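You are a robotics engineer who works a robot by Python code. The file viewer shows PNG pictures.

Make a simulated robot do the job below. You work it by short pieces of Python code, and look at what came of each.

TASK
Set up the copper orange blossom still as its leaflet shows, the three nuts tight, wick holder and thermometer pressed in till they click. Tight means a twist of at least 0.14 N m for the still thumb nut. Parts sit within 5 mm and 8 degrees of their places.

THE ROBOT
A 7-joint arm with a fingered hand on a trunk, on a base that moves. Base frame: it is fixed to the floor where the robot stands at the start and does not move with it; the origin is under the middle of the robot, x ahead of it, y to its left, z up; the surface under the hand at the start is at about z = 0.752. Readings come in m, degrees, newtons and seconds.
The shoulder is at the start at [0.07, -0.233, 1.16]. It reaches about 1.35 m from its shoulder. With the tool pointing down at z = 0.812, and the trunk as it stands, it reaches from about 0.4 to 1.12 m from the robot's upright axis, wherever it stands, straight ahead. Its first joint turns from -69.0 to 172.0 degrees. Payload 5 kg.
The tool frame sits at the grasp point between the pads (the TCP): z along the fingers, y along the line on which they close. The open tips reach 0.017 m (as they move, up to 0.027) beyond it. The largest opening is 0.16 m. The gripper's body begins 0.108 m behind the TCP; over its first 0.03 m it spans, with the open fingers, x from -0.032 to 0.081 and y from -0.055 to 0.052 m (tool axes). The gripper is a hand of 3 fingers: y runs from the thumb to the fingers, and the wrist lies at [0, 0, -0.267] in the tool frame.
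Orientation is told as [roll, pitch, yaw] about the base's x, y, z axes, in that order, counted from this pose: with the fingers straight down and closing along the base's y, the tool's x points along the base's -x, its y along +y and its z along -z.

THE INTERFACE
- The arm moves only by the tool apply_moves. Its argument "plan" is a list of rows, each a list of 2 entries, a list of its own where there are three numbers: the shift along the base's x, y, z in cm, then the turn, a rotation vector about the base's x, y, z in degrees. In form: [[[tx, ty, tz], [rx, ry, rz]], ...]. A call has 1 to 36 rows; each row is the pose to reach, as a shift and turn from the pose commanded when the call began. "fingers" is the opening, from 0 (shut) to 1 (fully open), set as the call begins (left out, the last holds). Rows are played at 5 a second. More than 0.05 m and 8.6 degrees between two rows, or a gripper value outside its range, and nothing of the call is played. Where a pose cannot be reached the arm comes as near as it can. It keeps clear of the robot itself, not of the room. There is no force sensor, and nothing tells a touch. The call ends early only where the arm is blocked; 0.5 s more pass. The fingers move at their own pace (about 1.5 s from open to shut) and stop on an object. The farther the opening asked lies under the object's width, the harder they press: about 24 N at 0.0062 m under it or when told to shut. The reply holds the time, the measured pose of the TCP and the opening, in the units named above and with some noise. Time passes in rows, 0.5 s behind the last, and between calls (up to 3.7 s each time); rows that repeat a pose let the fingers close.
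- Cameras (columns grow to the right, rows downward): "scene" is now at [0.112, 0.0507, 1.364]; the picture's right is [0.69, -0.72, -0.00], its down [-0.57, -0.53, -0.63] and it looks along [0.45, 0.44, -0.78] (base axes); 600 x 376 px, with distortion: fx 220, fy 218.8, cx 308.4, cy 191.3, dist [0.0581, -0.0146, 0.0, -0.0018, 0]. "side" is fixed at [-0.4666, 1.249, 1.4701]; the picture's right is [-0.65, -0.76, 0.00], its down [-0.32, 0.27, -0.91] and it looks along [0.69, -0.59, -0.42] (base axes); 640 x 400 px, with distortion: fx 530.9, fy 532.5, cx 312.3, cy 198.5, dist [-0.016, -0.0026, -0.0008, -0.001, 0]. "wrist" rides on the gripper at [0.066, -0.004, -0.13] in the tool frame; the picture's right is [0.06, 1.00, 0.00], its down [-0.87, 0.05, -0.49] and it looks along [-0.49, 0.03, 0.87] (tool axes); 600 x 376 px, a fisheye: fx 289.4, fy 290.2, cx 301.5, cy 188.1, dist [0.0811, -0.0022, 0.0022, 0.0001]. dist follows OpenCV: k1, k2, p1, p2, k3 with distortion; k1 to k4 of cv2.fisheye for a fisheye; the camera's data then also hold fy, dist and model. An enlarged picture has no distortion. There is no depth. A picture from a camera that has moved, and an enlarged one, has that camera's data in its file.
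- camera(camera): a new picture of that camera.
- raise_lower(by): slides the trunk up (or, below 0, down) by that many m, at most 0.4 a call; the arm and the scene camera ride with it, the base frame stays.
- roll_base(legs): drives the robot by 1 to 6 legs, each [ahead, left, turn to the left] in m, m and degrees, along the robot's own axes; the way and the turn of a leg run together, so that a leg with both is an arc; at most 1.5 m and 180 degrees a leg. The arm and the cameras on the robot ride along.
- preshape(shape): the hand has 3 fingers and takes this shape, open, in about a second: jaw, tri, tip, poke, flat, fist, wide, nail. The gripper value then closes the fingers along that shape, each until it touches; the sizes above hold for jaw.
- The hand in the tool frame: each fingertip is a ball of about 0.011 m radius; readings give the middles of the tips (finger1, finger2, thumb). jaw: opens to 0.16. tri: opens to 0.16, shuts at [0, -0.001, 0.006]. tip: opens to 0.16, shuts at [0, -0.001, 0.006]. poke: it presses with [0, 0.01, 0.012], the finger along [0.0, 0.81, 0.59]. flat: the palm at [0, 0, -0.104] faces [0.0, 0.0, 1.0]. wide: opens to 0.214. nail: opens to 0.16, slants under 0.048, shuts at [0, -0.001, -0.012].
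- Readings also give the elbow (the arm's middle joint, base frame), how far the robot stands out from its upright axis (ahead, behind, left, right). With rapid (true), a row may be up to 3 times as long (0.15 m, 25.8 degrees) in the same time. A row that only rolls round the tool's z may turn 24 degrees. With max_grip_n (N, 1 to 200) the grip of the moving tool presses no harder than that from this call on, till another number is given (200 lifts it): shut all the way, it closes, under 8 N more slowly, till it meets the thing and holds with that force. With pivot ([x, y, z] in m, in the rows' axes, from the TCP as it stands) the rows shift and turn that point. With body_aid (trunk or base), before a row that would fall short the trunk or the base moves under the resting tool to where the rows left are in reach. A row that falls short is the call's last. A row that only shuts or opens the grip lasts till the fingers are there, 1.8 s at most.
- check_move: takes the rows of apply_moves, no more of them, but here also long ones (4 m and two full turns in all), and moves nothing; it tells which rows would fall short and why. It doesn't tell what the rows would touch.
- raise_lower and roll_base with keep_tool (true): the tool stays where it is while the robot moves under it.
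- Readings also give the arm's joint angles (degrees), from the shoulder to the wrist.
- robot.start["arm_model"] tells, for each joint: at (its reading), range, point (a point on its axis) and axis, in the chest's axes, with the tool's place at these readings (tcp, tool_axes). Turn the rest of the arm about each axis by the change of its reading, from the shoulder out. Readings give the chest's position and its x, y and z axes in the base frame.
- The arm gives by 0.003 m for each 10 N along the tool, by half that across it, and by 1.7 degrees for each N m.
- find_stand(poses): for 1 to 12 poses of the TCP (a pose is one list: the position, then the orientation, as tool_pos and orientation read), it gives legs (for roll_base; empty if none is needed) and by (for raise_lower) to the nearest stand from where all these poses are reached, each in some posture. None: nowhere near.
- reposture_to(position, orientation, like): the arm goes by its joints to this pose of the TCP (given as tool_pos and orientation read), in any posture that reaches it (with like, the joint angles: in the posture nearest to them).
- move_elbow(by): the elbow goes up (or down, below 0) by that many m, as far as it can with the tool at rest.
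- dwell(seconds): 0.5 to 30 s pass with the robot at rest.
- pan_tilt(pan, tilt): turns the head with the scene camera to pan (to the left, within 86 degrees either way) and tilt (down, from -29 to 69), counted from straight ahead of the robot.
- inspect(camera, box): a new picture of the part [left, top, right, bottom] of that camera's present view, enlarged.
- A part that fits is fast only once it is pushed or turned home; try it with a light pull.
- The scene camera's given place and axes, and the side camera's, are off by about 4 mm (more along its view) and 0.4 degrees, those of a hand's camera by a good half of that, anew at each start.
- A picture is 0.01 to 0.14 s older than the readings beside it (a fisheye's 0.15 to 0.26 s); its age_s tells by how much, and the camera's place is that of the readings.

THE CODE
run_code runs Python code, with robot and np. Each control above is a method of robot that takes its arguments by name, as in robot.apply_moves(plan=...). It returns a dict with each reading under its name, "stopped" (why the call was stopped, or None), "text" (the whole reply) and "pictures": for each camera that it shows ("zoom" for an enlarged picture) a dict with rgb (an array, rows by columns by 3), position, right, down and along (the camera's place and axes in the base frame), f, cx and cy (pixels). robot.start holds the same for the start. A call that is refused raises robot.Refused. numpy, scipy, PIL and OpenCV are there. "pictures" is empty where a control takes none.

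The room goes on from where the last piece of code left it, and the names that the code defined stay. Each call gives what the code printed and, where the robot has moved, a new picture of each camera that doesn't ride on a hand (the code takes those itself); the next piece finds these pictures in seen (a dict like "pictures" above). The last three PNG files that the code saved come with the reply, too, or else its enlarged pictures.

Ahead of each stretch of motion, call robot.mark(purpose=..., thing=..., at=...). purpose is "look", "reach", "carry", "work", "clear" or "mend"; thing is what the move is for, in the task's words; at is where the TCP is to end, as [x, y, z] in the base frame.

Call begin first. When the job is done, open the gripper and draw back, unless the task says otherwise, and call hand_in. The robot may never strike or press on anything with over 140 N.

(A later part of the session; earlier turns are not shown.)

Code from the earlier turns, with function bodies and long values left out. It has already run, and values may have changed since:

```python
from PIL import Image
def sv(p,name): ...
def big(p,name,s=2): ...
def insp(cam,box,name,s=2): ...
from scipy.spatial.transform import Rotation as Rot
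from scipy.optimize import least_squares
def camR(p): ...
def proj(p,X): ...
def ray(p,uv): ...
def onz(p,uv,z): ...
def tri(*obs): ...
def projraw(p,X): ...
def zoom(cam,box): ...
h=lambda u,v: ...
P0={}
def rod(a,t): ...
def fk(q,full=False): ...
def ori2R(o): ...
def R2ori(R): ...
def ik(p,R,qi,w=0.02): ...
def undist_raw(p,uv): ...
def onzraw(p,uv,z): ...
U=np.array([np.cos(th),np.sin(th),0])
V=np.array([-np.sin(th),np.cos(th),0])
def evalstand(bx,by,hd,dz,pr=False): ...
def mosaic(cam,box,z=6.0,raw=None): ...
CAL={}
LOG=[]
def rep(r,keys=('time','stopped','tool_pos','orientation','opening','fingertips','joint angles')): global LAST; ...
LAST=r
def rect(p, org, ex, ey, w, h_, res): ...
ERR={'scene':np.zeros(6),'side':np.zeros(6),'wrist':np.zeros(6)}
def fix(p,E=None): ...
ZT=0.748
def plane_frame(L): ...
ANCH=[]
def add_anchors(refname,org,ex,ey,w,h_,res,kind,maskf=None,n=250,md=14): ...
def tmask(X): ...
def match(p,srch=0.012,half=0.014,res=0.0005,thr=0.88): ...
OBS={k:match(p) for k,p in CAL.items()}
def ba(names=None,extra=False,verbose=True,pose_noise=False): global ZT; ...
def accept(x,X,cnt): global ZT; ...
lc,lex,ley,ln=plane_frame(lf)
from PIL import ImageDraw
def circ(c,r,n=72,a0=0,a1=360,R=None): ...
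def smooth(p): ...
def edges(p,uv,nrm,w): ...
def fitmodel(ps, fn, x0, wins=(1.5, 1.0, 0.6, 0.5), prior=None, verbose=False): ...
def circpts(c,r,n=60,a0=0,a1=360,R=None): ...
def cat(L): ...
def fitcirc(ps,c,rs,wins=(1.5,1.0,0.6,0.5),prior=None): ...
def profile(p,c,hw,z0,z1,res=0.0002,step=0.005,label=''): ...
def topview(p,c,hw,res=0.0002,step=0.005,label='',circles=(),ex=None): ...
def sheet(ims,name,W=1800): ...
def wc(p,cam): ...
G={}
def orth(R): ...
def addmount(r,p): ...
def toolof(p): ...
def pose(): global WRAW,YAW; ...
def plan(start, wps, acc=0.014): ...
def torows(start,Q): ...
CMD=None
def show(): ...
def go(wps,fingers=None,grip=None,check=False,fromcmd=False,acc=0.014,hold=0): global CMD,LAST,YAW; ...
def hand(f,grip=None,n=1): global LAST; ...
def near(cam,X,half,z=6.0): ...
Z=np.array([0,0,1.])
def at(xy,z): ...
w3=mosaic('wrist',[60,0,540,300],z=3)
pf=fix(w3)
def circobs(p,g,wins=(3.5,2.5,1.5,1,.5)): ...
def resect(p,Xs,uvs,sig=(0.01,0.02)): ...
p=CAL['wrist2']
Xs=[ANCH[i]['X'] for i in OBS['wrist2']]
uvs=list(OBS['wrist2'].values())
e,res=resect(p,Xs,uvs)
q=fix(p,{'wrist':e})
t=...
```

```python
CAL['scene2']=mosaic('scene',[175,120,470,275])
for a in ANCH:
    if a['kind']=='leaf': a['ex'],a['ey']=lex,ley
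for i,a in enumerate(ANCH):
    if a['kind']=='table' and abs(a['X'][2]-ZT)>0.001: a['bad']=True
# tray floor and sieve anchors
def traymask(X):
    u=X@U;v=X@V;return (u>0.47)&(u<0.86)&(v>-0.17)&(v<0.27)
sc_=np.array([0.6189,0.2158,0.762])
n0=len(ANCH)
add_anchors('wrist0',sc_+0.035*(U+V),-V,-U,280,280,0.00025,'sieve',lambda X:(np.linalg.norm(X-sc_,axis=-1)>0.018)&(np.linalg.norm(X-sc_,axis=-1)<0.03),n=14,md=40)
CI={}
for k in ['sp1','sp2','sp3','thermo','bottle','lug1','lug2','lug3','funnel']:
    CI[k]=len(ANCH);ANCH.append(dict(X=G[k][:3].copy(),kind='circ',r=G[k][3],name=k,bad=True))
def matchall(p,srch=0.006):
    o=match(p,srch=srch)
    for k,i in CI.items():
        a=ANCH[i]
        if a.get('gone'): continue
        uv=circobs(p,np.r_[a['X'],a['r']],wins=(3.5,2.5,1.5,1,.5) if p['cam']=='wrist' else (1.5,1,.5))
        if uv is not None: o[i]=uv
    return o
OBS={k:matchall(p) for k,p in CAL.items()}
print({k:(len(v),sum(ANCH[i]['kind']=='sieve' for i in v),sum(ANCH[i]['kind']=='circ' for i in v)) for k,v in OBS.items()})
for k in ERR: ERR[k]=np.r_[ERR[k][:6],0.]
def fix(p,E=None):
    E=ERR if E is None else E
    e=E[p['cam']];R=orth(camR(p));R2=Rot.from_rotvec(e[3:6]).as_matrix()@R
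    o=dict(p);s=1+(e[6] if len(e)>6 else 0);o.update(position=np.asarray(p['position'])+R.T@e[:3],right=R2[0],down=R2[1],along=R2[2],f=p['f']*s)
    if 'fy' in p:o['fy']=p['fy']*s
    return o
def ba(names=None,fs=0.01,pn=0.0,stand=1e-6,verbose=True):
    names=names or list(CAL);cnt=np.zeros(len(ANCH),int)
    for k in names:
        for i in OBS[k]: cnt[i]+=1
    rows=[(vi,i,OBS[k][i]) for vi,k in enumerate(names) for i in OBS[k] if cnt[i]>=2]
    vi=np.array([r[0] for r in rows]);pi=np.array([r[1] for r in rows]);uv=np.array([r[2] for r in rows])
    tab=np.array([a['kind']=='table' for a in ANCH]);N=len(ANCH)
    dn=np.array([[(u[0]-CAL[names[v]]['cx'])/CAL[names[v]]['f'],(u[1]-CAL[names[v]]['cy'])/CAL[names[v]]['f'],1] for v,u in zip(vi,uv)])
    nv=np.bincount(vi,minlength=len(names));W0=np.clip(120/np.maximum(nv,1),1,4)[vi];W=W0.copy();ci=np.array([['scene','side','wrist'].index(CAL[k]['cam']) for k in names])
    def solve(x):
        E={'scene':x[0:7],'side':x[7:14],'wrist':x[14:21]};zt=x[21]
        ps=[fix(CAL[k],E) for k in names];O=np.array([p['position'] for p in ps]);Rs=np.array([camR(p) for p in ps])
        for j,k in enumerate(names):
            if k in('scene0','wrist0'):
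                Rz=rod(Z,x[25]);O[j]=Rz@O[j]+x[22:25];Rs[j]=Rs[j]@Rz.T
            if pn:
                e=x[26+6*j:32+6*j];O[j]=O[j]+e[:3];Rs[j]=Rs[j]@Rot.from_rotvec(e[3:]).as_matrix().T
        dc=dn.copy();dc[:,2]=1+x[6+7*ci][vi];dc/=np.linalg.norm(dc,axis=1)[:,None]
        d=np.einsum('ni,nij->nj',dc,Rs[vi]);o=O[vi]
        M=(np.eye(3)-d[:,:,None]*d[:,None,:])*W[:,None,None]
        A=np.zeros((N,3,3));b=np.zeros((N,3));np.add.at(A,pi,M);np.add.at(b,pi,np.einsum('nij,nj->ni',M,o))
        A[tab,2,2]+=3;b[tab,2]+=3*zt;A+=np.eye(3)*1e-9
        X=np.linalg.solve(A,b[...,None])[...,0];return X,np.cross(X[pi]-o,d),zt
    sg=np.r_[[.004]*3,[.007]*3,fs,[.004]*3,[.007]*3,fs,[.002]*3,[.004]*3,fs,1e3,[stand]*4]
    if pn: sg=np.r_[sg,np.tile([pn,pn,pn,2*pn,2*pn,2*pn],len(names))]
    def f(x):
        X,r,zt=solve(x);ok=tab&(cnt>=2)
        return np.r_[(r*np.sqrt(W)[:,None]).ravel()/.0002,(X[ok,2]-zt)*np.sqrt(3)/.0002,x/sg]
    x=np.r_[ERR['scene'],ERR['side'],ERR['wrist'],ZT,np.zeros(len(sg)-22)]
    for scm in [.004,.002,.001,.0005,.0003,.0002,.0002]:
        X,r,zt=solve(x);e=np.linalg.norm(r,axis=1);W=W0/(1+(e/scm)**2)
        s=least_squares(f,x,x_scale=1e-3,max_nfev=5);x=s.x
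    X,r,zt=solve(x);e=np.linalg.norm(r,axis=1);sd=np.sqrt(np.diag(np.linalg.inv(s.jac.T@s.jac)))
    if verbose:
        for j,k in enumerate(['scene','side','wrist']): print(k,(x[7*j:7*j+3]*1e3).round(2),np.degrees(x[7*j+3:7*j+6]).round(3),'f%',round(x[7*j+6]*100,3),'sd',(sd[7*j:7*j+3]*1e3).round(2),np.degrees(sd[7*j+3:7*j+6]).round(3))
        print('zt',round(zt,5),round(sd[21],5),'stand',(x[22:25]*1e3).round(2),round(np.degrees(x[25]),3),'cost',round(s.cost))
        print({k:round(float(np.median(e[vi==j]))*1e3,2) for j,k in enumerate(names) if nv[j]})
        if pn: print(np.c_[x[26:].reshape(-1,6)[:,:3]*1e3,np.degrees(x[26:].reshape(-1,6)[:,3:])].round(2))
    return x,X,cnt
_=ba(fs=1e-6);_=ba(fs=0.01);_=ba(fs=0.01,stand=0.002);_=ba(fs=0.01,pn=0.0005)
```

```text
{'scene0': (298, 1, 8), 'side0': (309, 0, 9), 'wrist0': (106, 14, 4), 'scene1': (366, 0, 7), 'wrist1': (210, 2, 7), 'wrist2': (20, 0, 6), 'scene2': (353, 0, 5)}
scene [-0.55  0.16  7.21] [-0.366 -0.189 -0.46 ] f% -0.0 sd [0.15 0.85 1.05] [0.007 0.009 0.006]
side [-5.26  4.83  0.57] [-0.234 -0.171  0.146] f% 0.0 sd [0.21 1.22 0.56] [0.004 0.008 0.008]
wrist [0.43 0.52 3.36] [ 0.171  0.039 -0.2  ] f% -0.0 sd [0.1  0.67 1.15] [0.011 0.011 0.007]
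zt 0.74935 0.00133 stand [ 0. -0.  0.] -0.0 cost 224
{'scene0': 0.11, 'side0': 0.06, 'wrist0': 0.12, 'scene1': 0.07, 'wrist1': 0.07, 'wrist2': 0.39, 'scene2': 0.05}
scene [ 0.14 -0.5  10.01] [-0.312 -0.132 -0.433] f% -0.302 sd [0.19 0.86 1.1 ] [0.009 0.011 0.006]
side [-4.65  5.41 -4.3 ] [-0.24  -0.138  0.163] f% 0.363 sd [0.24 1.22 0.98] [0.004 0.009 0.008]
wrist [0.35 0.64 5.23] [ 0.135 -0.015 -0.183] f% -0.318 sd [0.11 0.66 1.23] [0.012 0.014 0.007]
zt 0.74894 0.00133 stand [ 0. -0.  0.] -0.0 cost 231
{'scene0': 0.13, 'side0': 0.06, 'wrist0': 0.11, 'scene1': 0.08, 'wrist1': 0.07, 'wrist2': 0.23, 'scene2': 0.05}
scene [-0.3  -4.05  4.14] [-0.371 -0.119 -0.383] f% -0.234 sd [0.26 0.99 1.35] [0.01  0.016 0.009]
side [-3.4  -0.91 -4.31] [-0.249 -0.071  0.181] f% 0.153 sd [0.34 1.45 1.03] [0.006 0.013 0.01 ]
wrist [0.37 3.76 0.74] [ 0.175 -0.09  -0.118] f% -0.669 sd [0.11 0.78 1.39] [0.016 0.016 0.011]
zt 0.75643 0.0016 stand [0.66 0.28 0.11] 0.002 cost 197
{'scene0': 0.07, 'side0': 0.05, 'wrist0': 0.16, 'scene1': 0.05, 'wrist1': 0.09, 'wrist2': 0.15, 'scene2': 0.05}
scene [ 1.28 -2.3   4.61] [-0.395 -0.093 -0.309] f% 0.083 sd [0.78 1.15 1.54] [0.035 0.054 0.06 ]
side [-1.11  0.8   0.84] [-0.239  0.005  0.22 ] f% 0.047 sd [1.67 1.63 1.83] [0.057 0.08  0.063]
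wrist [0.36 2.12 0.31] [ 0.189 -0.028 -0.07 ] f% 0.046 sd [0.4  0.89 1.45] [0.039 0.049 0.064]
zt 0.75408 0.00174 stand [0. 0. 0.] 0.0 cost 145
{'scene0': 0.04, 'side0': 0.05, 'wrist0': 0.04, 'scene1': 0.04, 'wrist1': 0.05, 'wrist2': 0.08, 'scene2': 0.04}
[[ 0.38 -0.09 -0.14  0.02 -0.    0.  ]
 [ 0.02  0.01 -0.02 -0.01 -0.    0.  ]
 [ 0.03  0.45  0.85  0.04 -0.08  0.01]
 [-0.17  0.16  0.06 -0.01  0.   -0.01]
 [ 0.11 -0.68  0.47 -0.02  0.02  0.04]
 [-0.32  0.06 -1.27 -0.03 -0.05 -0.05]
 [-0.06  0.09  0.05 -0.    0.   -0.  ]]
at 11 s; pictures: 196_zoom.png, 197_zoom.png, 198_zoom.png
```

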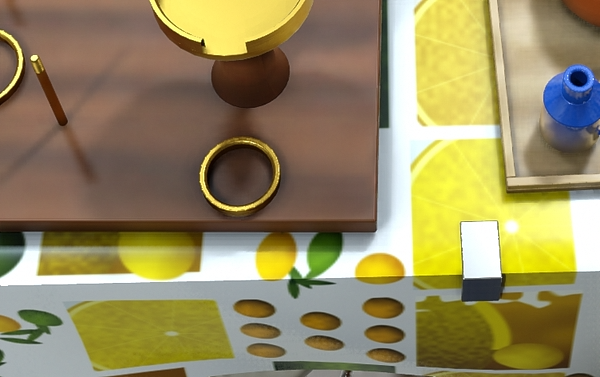

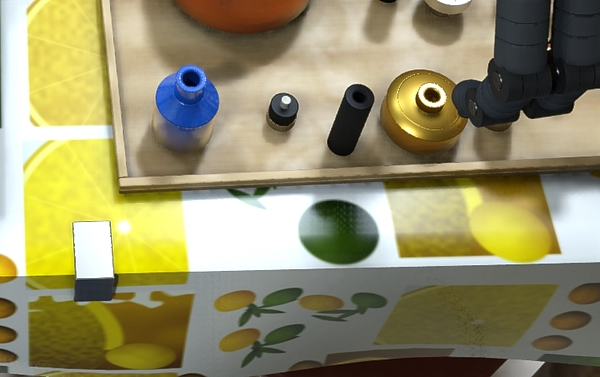

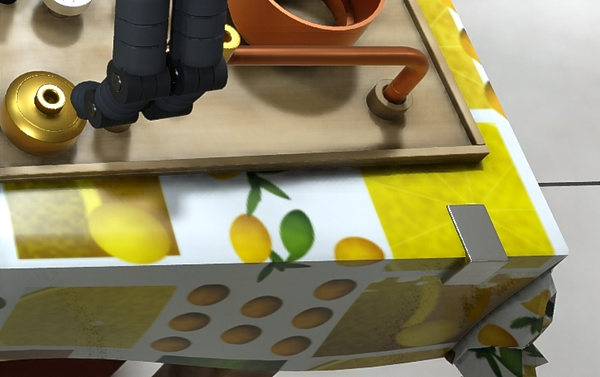

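```python
import inspect as _insp
PE={}
def ba(names=None,verbose=True,its=(.002,.001,.0005,.0003,.0002)):
    names=names or list(CAL);cnt=np.zeros(len(ANCH),int)
    for k in names:
        for i in OBS[k]: cnt[i]+=1
    rows=[(vi,i,OBS[k][i]) for vi,k in enumerate(names) for i in OBS[k] if cnt[i]>=2]
    vi=np.array([r[0] for r in rows]);pi=np.array([r[1] for r in rows]);uv=np.array([r[2] for r in rows])
    tab=np.array([a['kind']=='table' for a in ANCH]);N=len(ANCH)
    dc=np.array([[(u[0]-CAL[names[v]]['cx'])/CAL[names[v]]['f'],(u[1]-CAL[names[v]]['cy'])/CAL[names[v]]['f'],1] for v,u in zip(vi,uv)]);dc/=np.linalg.norm(dc,axis=1)[:,None]
    nv=np.bincount(vi,minlength=len(names));W0=np.clip(120/np.maximum(nv,1),1,3)[vi];W=W0.copy()
    def solve(x):
        E={'scene':x[0:6],'side':x[6:12],'wrist':x[12:18]};zt=x[18]
        ps=[fix(CAL[k],E) for k in names];e=x[19:].reshape(-1,6)
        O=np.array([p['position'] for p in ps])+e[:,:3];Rs=np.array([camR(p) for p in ps])@Rot.from_rotvec(e[:,3:]).as_matrix().transpose(0,2,1)
        d=np.einsum('ni,nij->nj',dc,Rs[vi]);o=O[vi]
        M=(np.eye(3)-d[:,:,None]*d[:,None,:])*W[:,None,None]
        A=np.zeros((N,3,3));b=np.zeros((N,3));np.add.at(A,pi,M);np.add.at(b,pi,np.einsum('nij,nj->ni',M,o))
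        A[tab,2,2]+=3;b[tab,2]+=3*zt;A+=np.eye(3)*1e-9
        X=np.linalg.solve(A,b[...,None])[...,0];return X,np.cross(X[pi]-o,d),zt
    sg=np.r_[[.004]*3,[.007]*3,[.004]*3,[.007]*3,[.0015]*3,[.004]*3,1e3]
    for k in names: sg=np.r_[sg,{'wrist':[.0012]*3+[.002]*3,'scene':[.0003]*3+[.0003]*3,'side':[1e-6]*6}[CAL[k]['cam']]]
    def f(x):
        X,r,zt=solve(x);ok=tab&(cnt>=2)
        return np.r_[(r*np.sqrt(W)[:,None]).ravel()/.00015,(X[ok,2]-zt)*np.sqrt(3)/.00015,x/sg,(zt-0.752)/0.002]
    x=np.r_[ERR['scene'][:6],ERR['side'][:6],ERR['wrist'][:6],ZT,np.concatenate([PE.get(k,np.zeros(6)) for k in names])]
    for scm in its:
        X,r,zt=solve(x);e=np.linalg.norm(r,axis=1);W=W0/(1+(e/scm)**2)
        s=least_squares(f,x,x_scale=1e-3,max_nfev=5);x=s.x
    X,r,zt=solve(x);e=np.linalg.norm(r,axis=1)
    if verbose:
        for j,k in enumerate(['scene','side','wrist']): print(k,(x[6*j:6*j+3]*1e3).round(2),np.degrees(x[6*j+3:6*j+6]).round(3))
        print('zt',round(zt,5))
        for j,k in enumerate(names): ee=x[19+6*j:25+6*j];print(k,nv[j],round(float(np.median(e[vi==j]))*1e3,2),(ee[:3]*1e3).round(2),np.degrees(ee[3:]).round(2))
    good=np.zeros(N,int);np.add.at(good,pi,e<0.0003)
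    return x,X,good,names
def accept(x,X,good,names):
    global ZT
    ERR.update(scene=x[0:6],side=x[6:12],wrist=x[12:18]);ZT=x[18]
    for j,k in enumerate(names): PE[k]=x[19+6*j:25+6*j];CAL[k]['pe']=PE[k]
    for i,a in enumerate(ANCH):
        a['good']=good[i]>=2
        if good[i]>=2 and np.linalg.norm(X[i]-a['X'])<0.02: a['X']=X[i]
_fix0=fix
def fixp(p):
    o=_fix0(p)
    if 'pe' in p:
        e=p['pe'];R=camR(o)@Rot.from_rotvec(e[3:]).as_matrix().T;o.update(position=o['position']+e[:3],right=R[0],down=R[1],along=R[2])
    return o
out=ba();accept(*out)
F={k:fixp(p) for k,p in CAL.items()};VS=list(F.values())
G0=dict(G);dsh=np.mean([ANCH[i]['X']-G[k][:3] for k,i in CI.items()],0);print('shift',dsh*1000)
for k,rs in dict(sp1=[.0088],sp2=[.0088],sp3=[.0088],bottle=[.0093],burner=[.0088],thermo=[.0166],funnel=[.020,.0178],tsock=[.0087],column=[.0425,.0398],pot=[.0425,.0398],onion=[.0118],cond=[.0437,.0408],coil=[.0119],lug1=[.0106],lug2=[.0106],lug3=[.0106],ringL=[.0307,.028],ringS=[.0248,.022],dish=[.049,.0465]).items():
    x,q=fitcirc(VS,G0[k][:3]+dsh,rs,wins=(1.5,1.2,1,.6,.5));G[k]=x;print(k,(x*1000).round(2),q)
sheet([topview(F[v],G[k][:3],0.014,res=0.00012,label=k+v,circles=G[k][3:],step=0) for k in ['burner','sp1'] for v in F if v!='wrist0'],'a1.png')
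```

```text
scene [ 1.76 -1.37  5.54] [-0.398 -0.089 -0.299]
side [-0.06  1.54  2.01] [-0.25   0.019  0.226]
wrist [0.23 1.17 0.69] [ 0.177 -0.016 -0.057]
zt 0.7534
scene0 298 0.04 [0.13 0.02 0.02] [0.01 0.   0.  ]
side0 309 0.05 [ 0. -0. -0.] [-0. -0.  0.]
wrist0 95 0.04 [0.4  0.16 0.94] [ 0.04 -0.1   0.  ]
scene1 366 0.04 [-0.11  0.05 -0.02] [-0.01  0.   -0.  ]
wrist1 207 0.05 [ 0.25 -1.01  0.35] [0.01 0.   0.05]
wrist2 20 0.22 [-1.21 -0.   -1.32] [-0.03 -0.06 -0.07]
scene2 353 0.04 [ 0.01 -0.02 -0.02] [-0.  0. -0.]
shift [0.5031 0.1958 0.2702]
sp1 [413.1  271.63 821.67   8.7 ] (0.113, 0.85, 338)
sp2 [538.05 259.73 821.54   8.75] (0.114, 0.85, 394)
sp3 [517.27 144.25 821.43   8.71] (0.106, 0.8, 270)
bottle [394.04 372.15 823.3    9.3 ] (0.111, 0.81, 352)
burner [444.35 225.24 793.82   8.58] (0.114, 0.78, 312)
thermo [537.36 222.32 786.63  16.56] (0.101, 0.84, 350)
funnel [562.63 167.69 797.26  20.01  17.87] (0.073, 0.96, 710)
tsock [476.24 141.56 857.48   8.67] (0.14, 0.72, 300)
column [573.28  73.24 815.27  42.42  39.77] (0.082, 0.92, 607)
pot [522.31 362.85 843.28  42.45  39.75] (0.07, 0.94, 624)
onion [734.07 246.19 844.8   11.66] (0.176, 0.63, 342)
cond [813.1  137.24 873.32  43.89  40.75] (0.064, 0.97, 552)
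coil [677.72  71.53 884.27  12.05] (0.106, 0.81, 237)
lug1 [620.34 462.29 775.24  10.92] (0.118, 0.72, 278)
lug2 [742.57 440.91 775.42  10.85] (0.196, 0.56, 319)
lug3 [662.91 345.25 775.34  10.79] (0.092, 0.75, 399)
ringL [310.85 753.35 779.99  29.33  29.33] (0.171, 0.65, 468)
ringS [290.95 558.71 781.13  24.72  21.97] (0.102, 0.83, 452)
dish [362.53 580.95 891.2   48.91  46.38] (0.055, 0.94, 530)
at 11 s; pictures: a1.png
```

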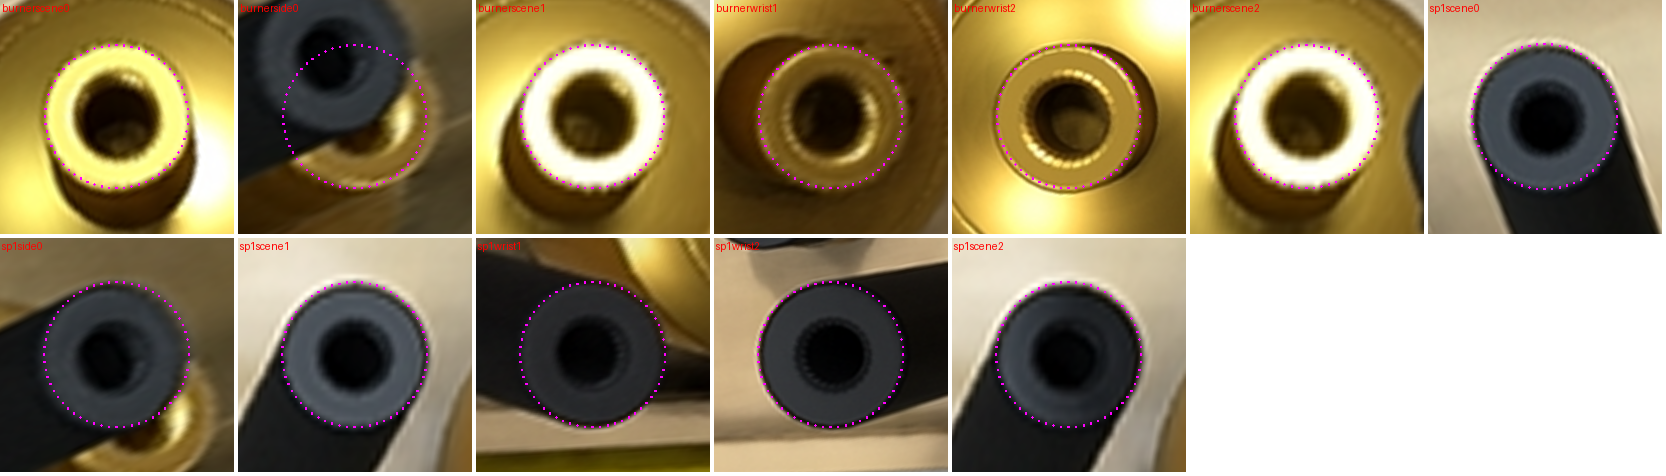

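```python
OFF=PE['wrist2'][:3].copy()   # true minus reported
def ty(yaw): return np.array([-np.sin(np.radians(yaw)),np.cos(np.radians(yaw)),0])
def tx(yaw): return -np.array([np.cos(np.radians(yaw)),np.sin(np.radians(yaw)),0])
tgt=at(G['burner'],0.7835)-0.0008*ty(117)-OFF
go([(at(tgt,0.84),117,0.03,0.02),(tgt,117,0.02)])
sheet([Image.fromarray(WRAW['rgb']),Image.fromarray(near('scene',tgt,0.05)['rgb']),Image.fromarray(near('side',tgt,0.05)['rgb'])],'a1.png')
```

```text
t=12.9 tcp=[444.9, 227.7, 784.6] ori=[0.03, 0.11, 117.29] open=0.0716 q=[93.7, 48.2, -123.7, 126.0, -63.1, -15.8, -26.1] stop=None
 rows 6 err mm [-1.33  2.06 -0.25] deg [0.03 0.11 0.29]
at 13 s; pictures: scene, side, a1.png
```

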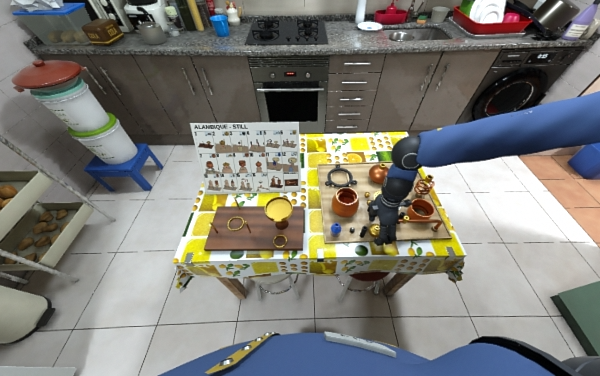

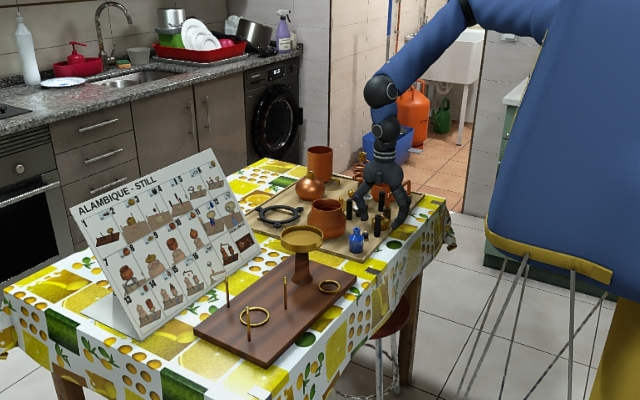

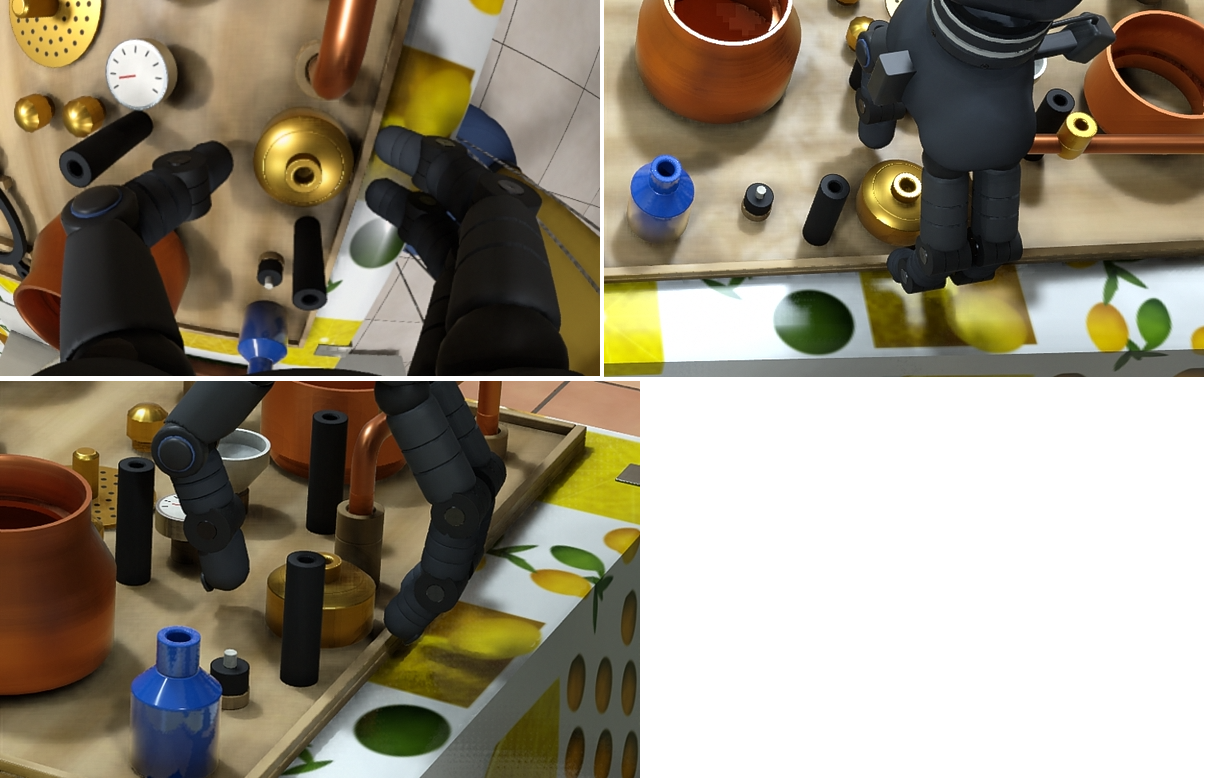

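```python
def wshot(Xs=None,half=0.015,z=3.0):
    # list of enlarged wrist pictures round world points
    return [near('wrist',X,half,z) for X in Xs]
def woff(ps,circles,x0=(0,0,0),wins=(3,2,1.2,.7,.4),rot=False):
    # ps[i] sees circles[i]=(x,y,z,r...) ; returns true-minus-reported offset of the hand
    pf=[fix(p) for p in ps]
    for p,c in zip(pf,circles): p['_c']=c
    c0=pf[0]['position']
    def fn(x,p):
        Pn,Tn=cat([circpts(p['_c'][:3],r) for r in p['_c'][3:]]);Pn=Pn-x[:3]
        if rot: Pn=(Pn-c0)@Rot.from_rotvec(x[3:]).as_matrix()+c0
        return Pn,Tn
    x,q=fitmodel(pf,fn,np.r_[x0,np.zeros(3)] if rot else x0,wins)
    return x,q,[(p,fn(x,p)[0]) for p in pf]
def overlay(p,Pn,s=1,crop=None):
    im=Image.fromarray(np.asarray(p['rgb']).astype(np.uint8))
    if s!=1: im=im.resize((int(im.width*s),int(im.height*s)),Image.LANCZOS)
    dr=ImageDraw.Draw(im);uv=(proj(p,Pn)+.5)*s-.5
    for a,b in uv: dr.ellipse([a-.8,b-.8,a+.8,b+.8],fill=(255,0,255))
    if crop: im=im.crop((max(0,int(uv[:,0].min()-crop)),max(0,int(uv[:,1].min()-crop)),min(im.width,int(uv[:,0].max()+crop)),min(im.height,int(uv[:,1].max()+crop))))
    return im
ks=['sp1','sp2','thermo','bottle'];ps=wshot([G[k][:3] for k in ks])
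x,q,ov=woff(ps,[G[k] for k in ks],OFF);print(x*1000,q)
x2,q,ov=woff(ps,[G[k] for k in ks],x,rot=True);print(x2[:3]*1000,np.degrees(x2[3:]),q)
t,o=pose();print('true',(t+x)*1000,'wanted',(tgt+OFF)*1000)
pb_=near('wrist',G['burner'][:3]-0.01*Z,0.03,3)
sheet([overlay(*a,crop=30) for a in ov]+[overlay(fix(pb_),np.vstack([circ(G['burner'][:3]-x,.0087),circ(at(G['burner'],0.782)-x,.026)]))],'a1.png')
```

```text
[-0.7099 -0.3627  1.5484] (0.095, 0.92, 166)
[-2.3373 -0.5758  1.2901] [ 0.1719 -0.3954 -0.421 ] (0.054, 0.95, 166)
true [444.2365 227.301  786.1206] wanted [445.0618 225.6011 783.5   ]
at 13 s; pictures: a1.png
```

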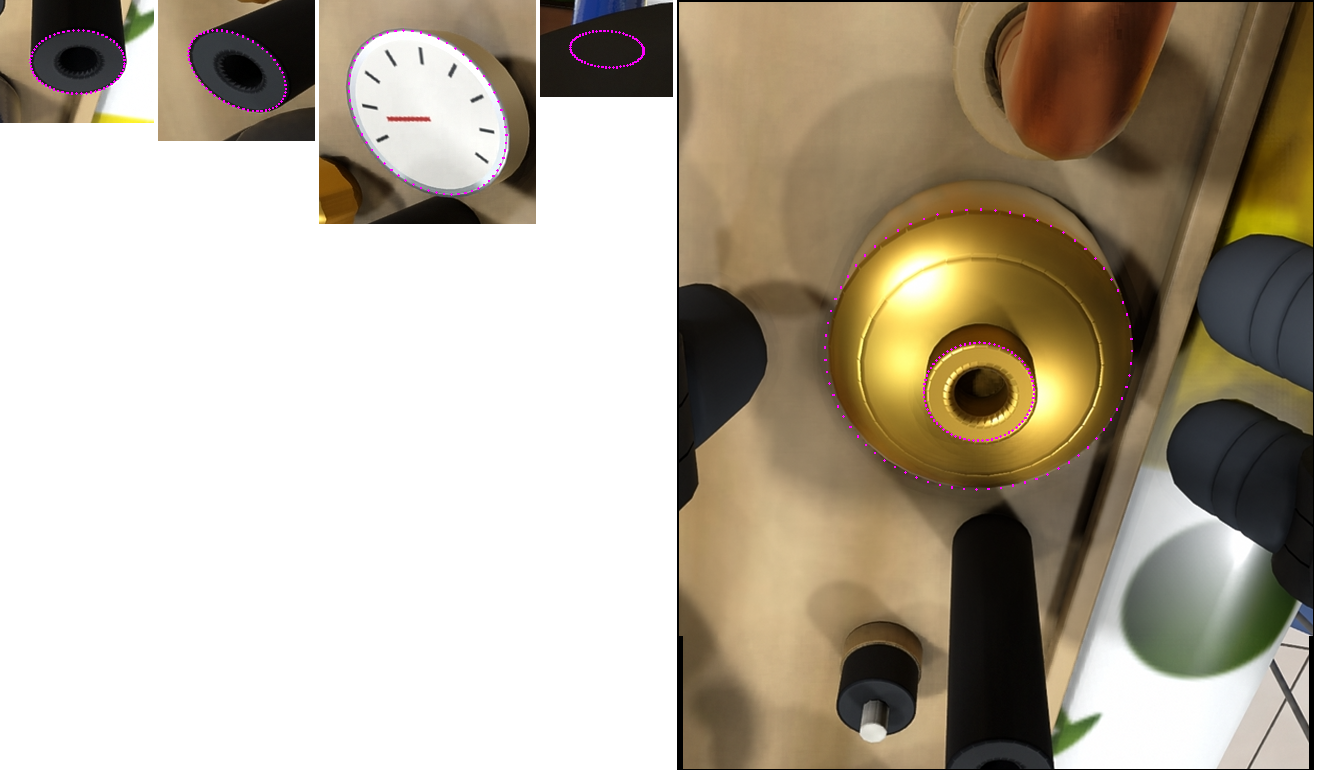

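```python
LAST=robot.dwell(seconds=1.0);show();print(LAST['tool_pos'],LAST['orientation'],LAST['chest position'],LAST['chest axes'])
ks=['sp1','sp2','thermo'];ps=wshot([G[k][:3] for k in ks])
x,q,ov=woff(ps,[G[k] for k in ks],x);print(x*1000,q)
x2,q,ov=woff(ps,[G[k] for k in ks],x,rot=True);print(x2[:3]*1000,np.degrees(x2[3:]),q)
t,o=pose();print('true',(t+x)*1000,'wanted',(tgt+OFF)*1000)
sheet([overlay(*a,crop=30) for a in ov],'a1.png')
```

```text
t=13.9 tcp=[445.0, 227.7, 784.5] ori=[-0.02, 0.07, 117.27] open=0.0716 q=[93.7, 48.3, -123.7, 126.0, -63.0, -15.9, -26.1] stop=None
[0.4456, 0.2269, 0.7855] [-0.1, 0.1, 117.3] [-0.1447, 0.3071, 1.3381] [[0.952, 0.306, -0.0039], [-0.3059, 0.952, 0.0044], [0.0051, -0.003, 1.0]]
[-0.779  -0.4112  0.7413] (0.09, 0.94, 169)
[-2.6325 -0.7977  0.3828] [ 0.2562 -0.4786 -0.4239] (0.057, 0.95, 166)
true [444.2479 227.2938 785.2541] wanted [445.0618 225.6011 783.5   ]
at 14 s; pictures: scene, side, a1.png
```

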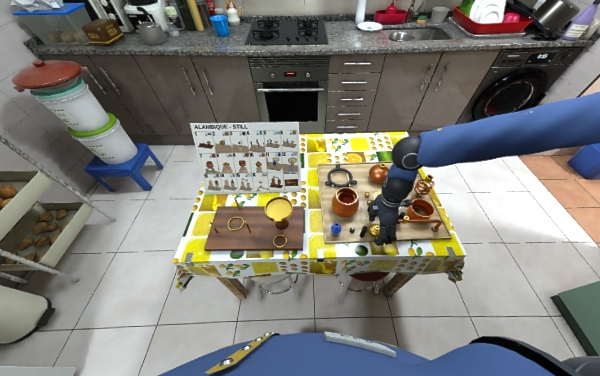

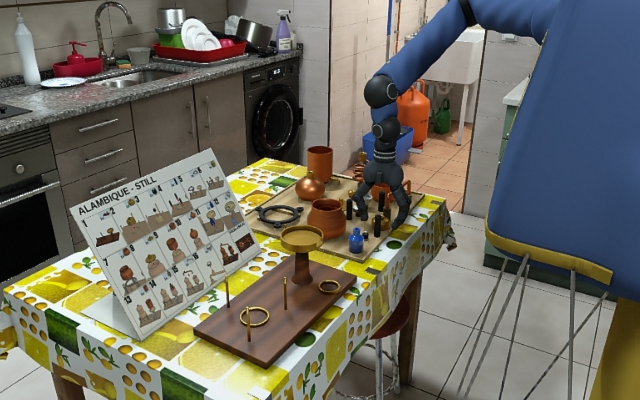

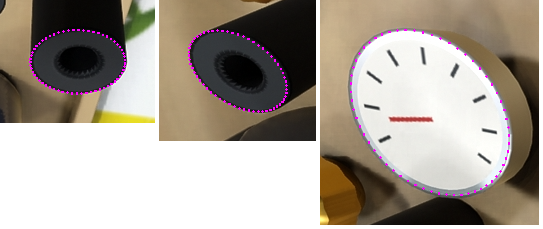

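```python
def rel(d,dori=(0,0,0),v=0.01,**kw):
    st=CMD;return go([(st[0]+np.array(d,float),st[1]+np.array(dori,float),v)],fromcmd=True,**kw)
rel([0.0008,-0.0017,-0.0018])
hand(0,grip=15)
pb_=near('wrist',G['burner'][:3]-0.01*Z,0.03,3)
sheet([Image.fromarray(WRAW['rgb']),Image.fromarray(near('side',tgt,0.05)['rgb']),Image.fromarray(pb_['rgb'])],'a1.png')
```

```text
t=14.5 tcp=[444.8, 224.5, 782.9] ori=[-0.03, 0.03, 117.32] open=0.0716 q=[93.5, 48.5, -123.8, 125.8, -62.9, -16.0, -26.5] stop=None
 rows 1 err mm [-2.24  0.56 -0.15] deg [-0.03  0.03  0.32]
t=16.2 tcp=[444.9, 224.6, 782.9] ori=[-0.02, 0.04, 117.33] open=0.0456 q=[93.5, 48.5, -123.8, 125.8, -62.9, -16.0, -26.5] stop=None
 tips [[15.1, 30.8, 6.2], [-15.4, 32.8, 6.4], [0.1, -33.7, 4.2]]
at 16 s; pictures: scene, side, a1.png
```

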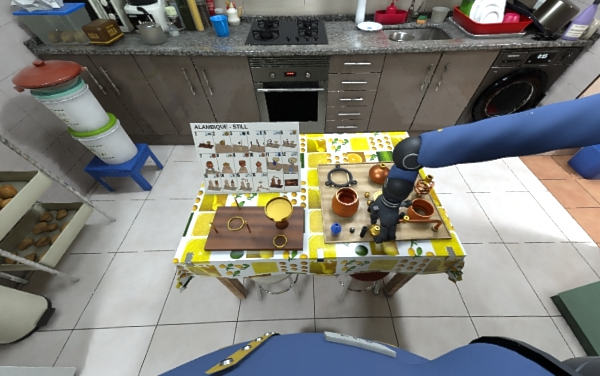

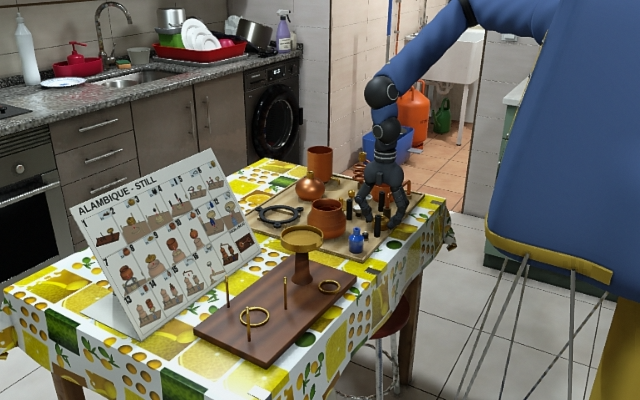

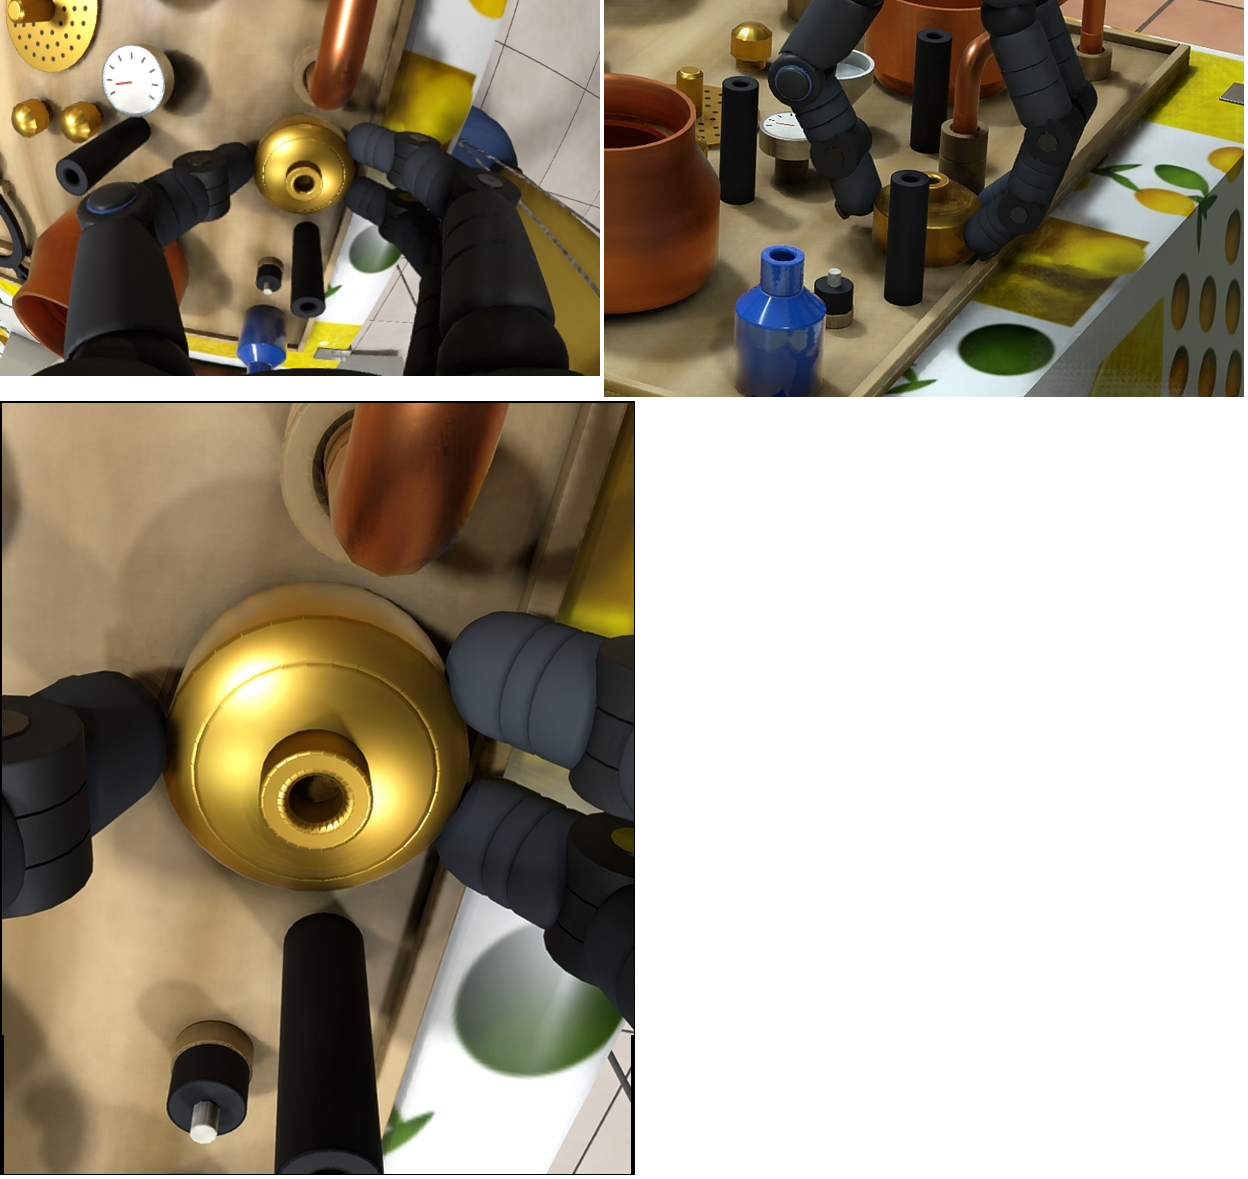

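```python
def plan_tail(Q,start):
    # ease out: split the last step so the arm has settled when pictures are taken
    prev=Q[-2] if len(Q)>1 else np.r_[start[0],start[1]]
    return np.vstack([Q[:-1],Q[-1]+(prev-Q[-1])*0.08,Q[-1]])
_plan0=plan
def plan(start,wps,acc=0.014): return plan_tail(_plan0(start,wps,acc),start)
ks=['sp1','sp2','thermo'];ps=wshot([G[k][:3] for k in ks]);x,q,ov=woff(ps,[G[k] for k in ks],x);print(x*1000,q)
pf=fix(pb_);pf['position']=pf['position']+x
def burner_model(y,p): return cat([circpts([y[0],y[1],y[2]],y[3]),circpts([y[0],y[1],y[4]],y[5]),circpts([y[0],y[1],y[6]],y[7])])
y,q=fitmodel([F['scene0'],F['scene1'],F['wrist2'],F['wrist1']],burner_model,np.r_[G['burner'][:2],.794,.0086,.7865,.020,.781,.026]);print(y*1000,q)
y2,q=fitmodel([pf],lambda a,p:burner_model(y+np.r_[a[0],a[1],0,0,0,0,0,0],p),[0,0]);print(y2*1000,q)
BY=y.copy()
t,o=pose();Rt=ori2R(o);print('burner in tool',Rt.T@(y[:3]+np.r_[y2,0]-(t+x))*1000)
ringL=np.array([0.3108,0.7533])
for v in ['scene0','side0','scene1','wrist1']:
    xx,q=fitmodel([F[v]],lambda a,p:circpts([a[0],a[1],.7803],a[2]),[.3108,.7533,.0305],wins=(1,.7,.5));print(v,xx*1000,q)
robot.mark(purpose='carry',thing='spirit burner',at=[0.311,0.753,0.797])
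go([(at(t,0.95),117,0.03,0.07),(at(ringL,0.96),131,0.045,0.06),(at(ringL,0.812),131,0.025)])
t,o=pose()
sheet([Image.fromarray(near('wrist',t-0.01*Z,0.04,3)['rgb']),Image.fromarray(near('side',t,0.05)['rgb']),Image.fromarray(near('scene',t,0.05)['rgb'])],'a1.png')
```

```text
[-0.0111  0.1603  0.3111] (0.102, 0.9, 164)
[444.2691 225.2331 793.8458   8.6137 786.653   19.8601 781.0531  25.9223] (0.101, 0.76, 624)
[-0.9701 -0.3175] (0.084, 0.94, 169)
burner in tool [ -0.8454   1.365  -10.6855]
scene0 [310.9499 752.3349  29.3362] (0.178, 0.65, 48)
side0 [309.1273 752.7861  30.5066] (0.076, 0.9, 58)
scene1 [309.365  752.568   30.5798] (0.125, 0.97, 60)
wrist1 [309.5534 752.4748  30.7123] (0.085, 0.95, 60)
t=22.4 tcp=[311.0, 754.3, 812.1] ori=[0.3, 0.18, 130.84] open=0.0449 q=[93.9, -10.2, -115.4, 94.1, -64.1, 1.9, -9.0] stop=None
 rows 25 err mm [0.16 0.96 0.12] deg [ 0.3   0.18 -0.16]
at 22 s; pictures: scene, side, a1.png
```

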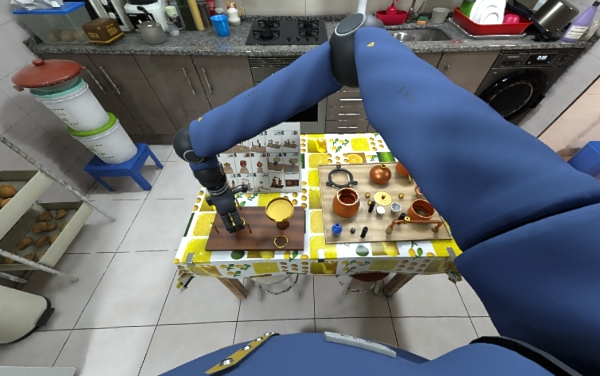

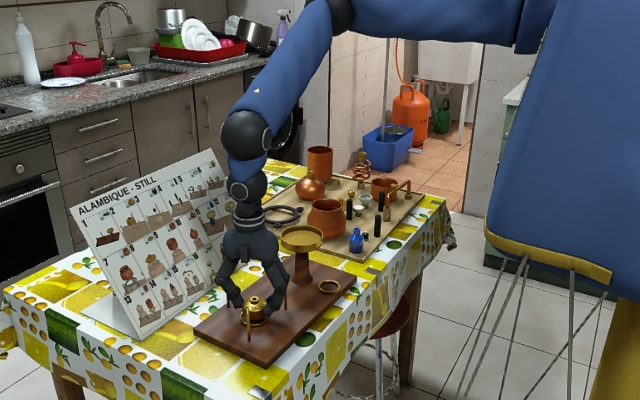

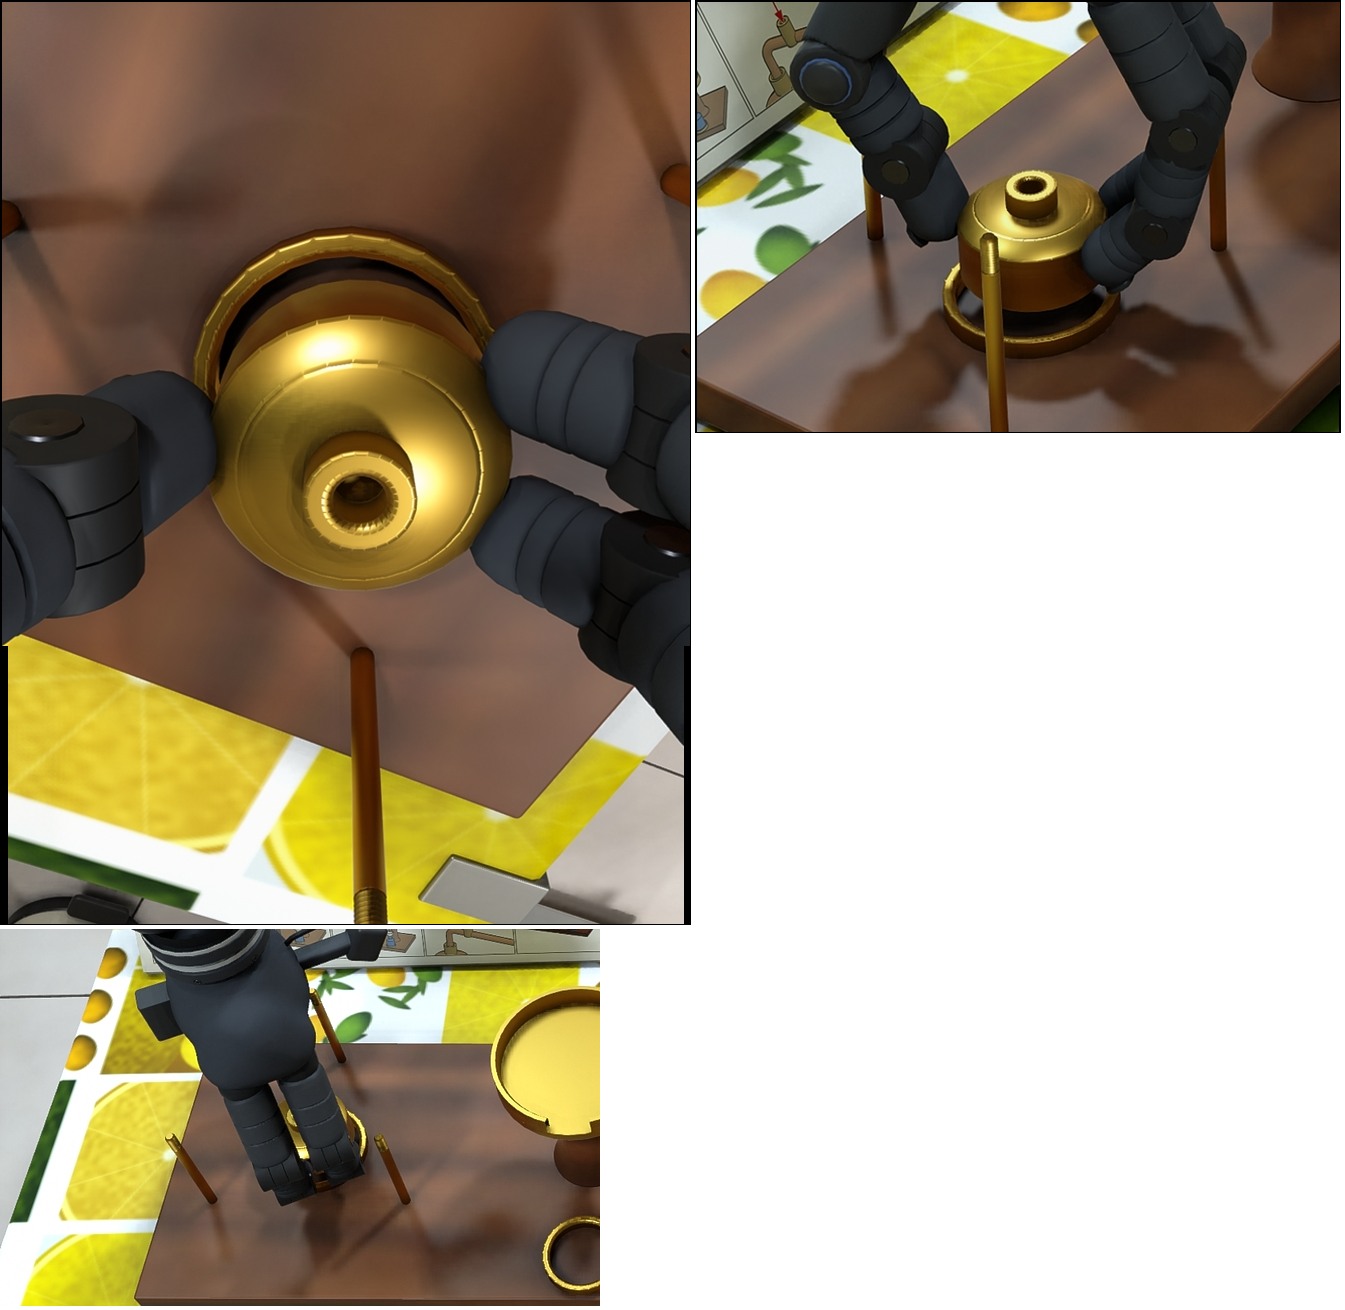

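```python
def cylpts(p,A,B,r,n=20,sides=(-1,1),r2=None):
    A=np.asarray(A,float);B=np.asarray(B,float);a=(B-A)/np.linalg.norm(B-A);v=p['position']-A;v=v-a*(v@a);D=np.linalg.norm(v);v/=D;w=np.cross(a,v)
    s=np.linspace(0,1,n)[:,None];c=r/D
    Pn=np.vstack([A+(B-A)*s+r*(v*c+sg*w*np.sqrt(1-c*c)) for sg in sides]);return Pn,np.tile(a,(len(Pn),1))
ROD={}
vs=[F[k] for k in ['scene0','side0','scene1','wrist1','scene2']]
for k in 'ABC':
    c=P0['rod'+k][:2]+np.array([-0.0005,-0.001])
    y,q=fitmodel(vs,lambda a,p:cylpts(p,at(a,.778),at(a,.838),a[2],30),np.r_[c,.003],wins=(2,1.5,1,.6,.5));ROD[k]=y[:2];print(k,y*1000,q)
CTR=np.mean(list(ROD.values()),0);print(CTR*1000,[(round(np.linalg.norm(v-CTR)*1000,2),round(np.degrees(np.arctan2(*(v-CTR)[::-1])),2)) for v in ROD.values()])
sheet([profile(F[v],at(ROD[k],.85),0.008,0.835,0.86,res=0.00008,label=k+v) for k in 'ABC' for v in ['side0','scene1']],'a1.png')
t,o=pose();Rt=ori2R(o);b0=t+Rt@np.array([-.0008,.0014,-.0107])
ps_=fix(near('side',t,0.04));pw=fix(near('wrist',t-0.01*Z,0.04,3));pc=fix(near('scene',t,0.04))
def bm(a,p):
    dz=a[2]-BY[2];return cat([circpts(a[:3],BY[3],40),circpts(at(a,BY[4]+dz),BY[5],40)])
ys,q=fitmodel([ps_],lambda a,p:cat([bm(a,p),cylpts(p,at(a,a[2]-.033),at(a,a[2]-.015),.026,10)]),b0,prior=[.003,.003,.003]);print('side',ys*1000,q)
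yw,q=fitmodel([pw],bm,b0);print('wrist',yw*1000,q)
# hand offset from rods and ring in the wrist view
pr=[fix(near('wrist',at(ROD[k],0.785),0.012,3)) for k in 'BC']
def fn(a,p):
    if p is pw: Pn,Tn=cat([cylpts(p,at(ROD['A'],.778)-a,at(ROD['A'],.835)-a,.003,20)]);return Pn,Tn
    k='B' if p is pr[0] else 'C';return cylpts(p,at(ROD[k],.776)-a,at(ROD[k],.80)-a,.003,15)
xo,q=fitmodel([pw]+pr,fn,np.zeros(3),wins=(3,2,1,.5),prior=[.003,.003,.001]);print('off',xo*1000,q,'burner by wrist',(yw+xo)*1000)
sheet([overlay(ps_,bm(ys,ps_)[0],2,60),overlay(pw,np.vstack([bm(yw,pw)[0],fn(xo,pw)[0],circ(at(CTR,.780)-xo,.0306)])),overlay(pr[0],fn(xo,pr[0])[0]),overlay(pr[1],fn(xo,pr[1])[0])],'a2.png')
```

```text
A [256.6588 801.593    2.8431] (0.053, 0.95, 293)
B [378.1039 774.0117   2.8261] (0.058, 0.89, 294)
C [293.4476 682.5958   2.8852] (0.049, 0.95, 300)
[309.4034 752.7335] [(np.float64(71.9), np.float64(137.19)), (np.float64(71.92), np.float64(17.21)), (np.float64(71.93), np.float64(-102.82))]
side [312.2465 752.4322 819.5887] (0.119, 0.73, 56)
wrist [308.5817 753.4221 823.1769] (0.092, 0.92, 79)
off [-0.9952 -1.2145 -0.001 ] (0.079, 0.98, 103) burner by wrist [307.5865 752.2076 823.1759]
at 22 s; pictures: a1.png, a2.png
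```

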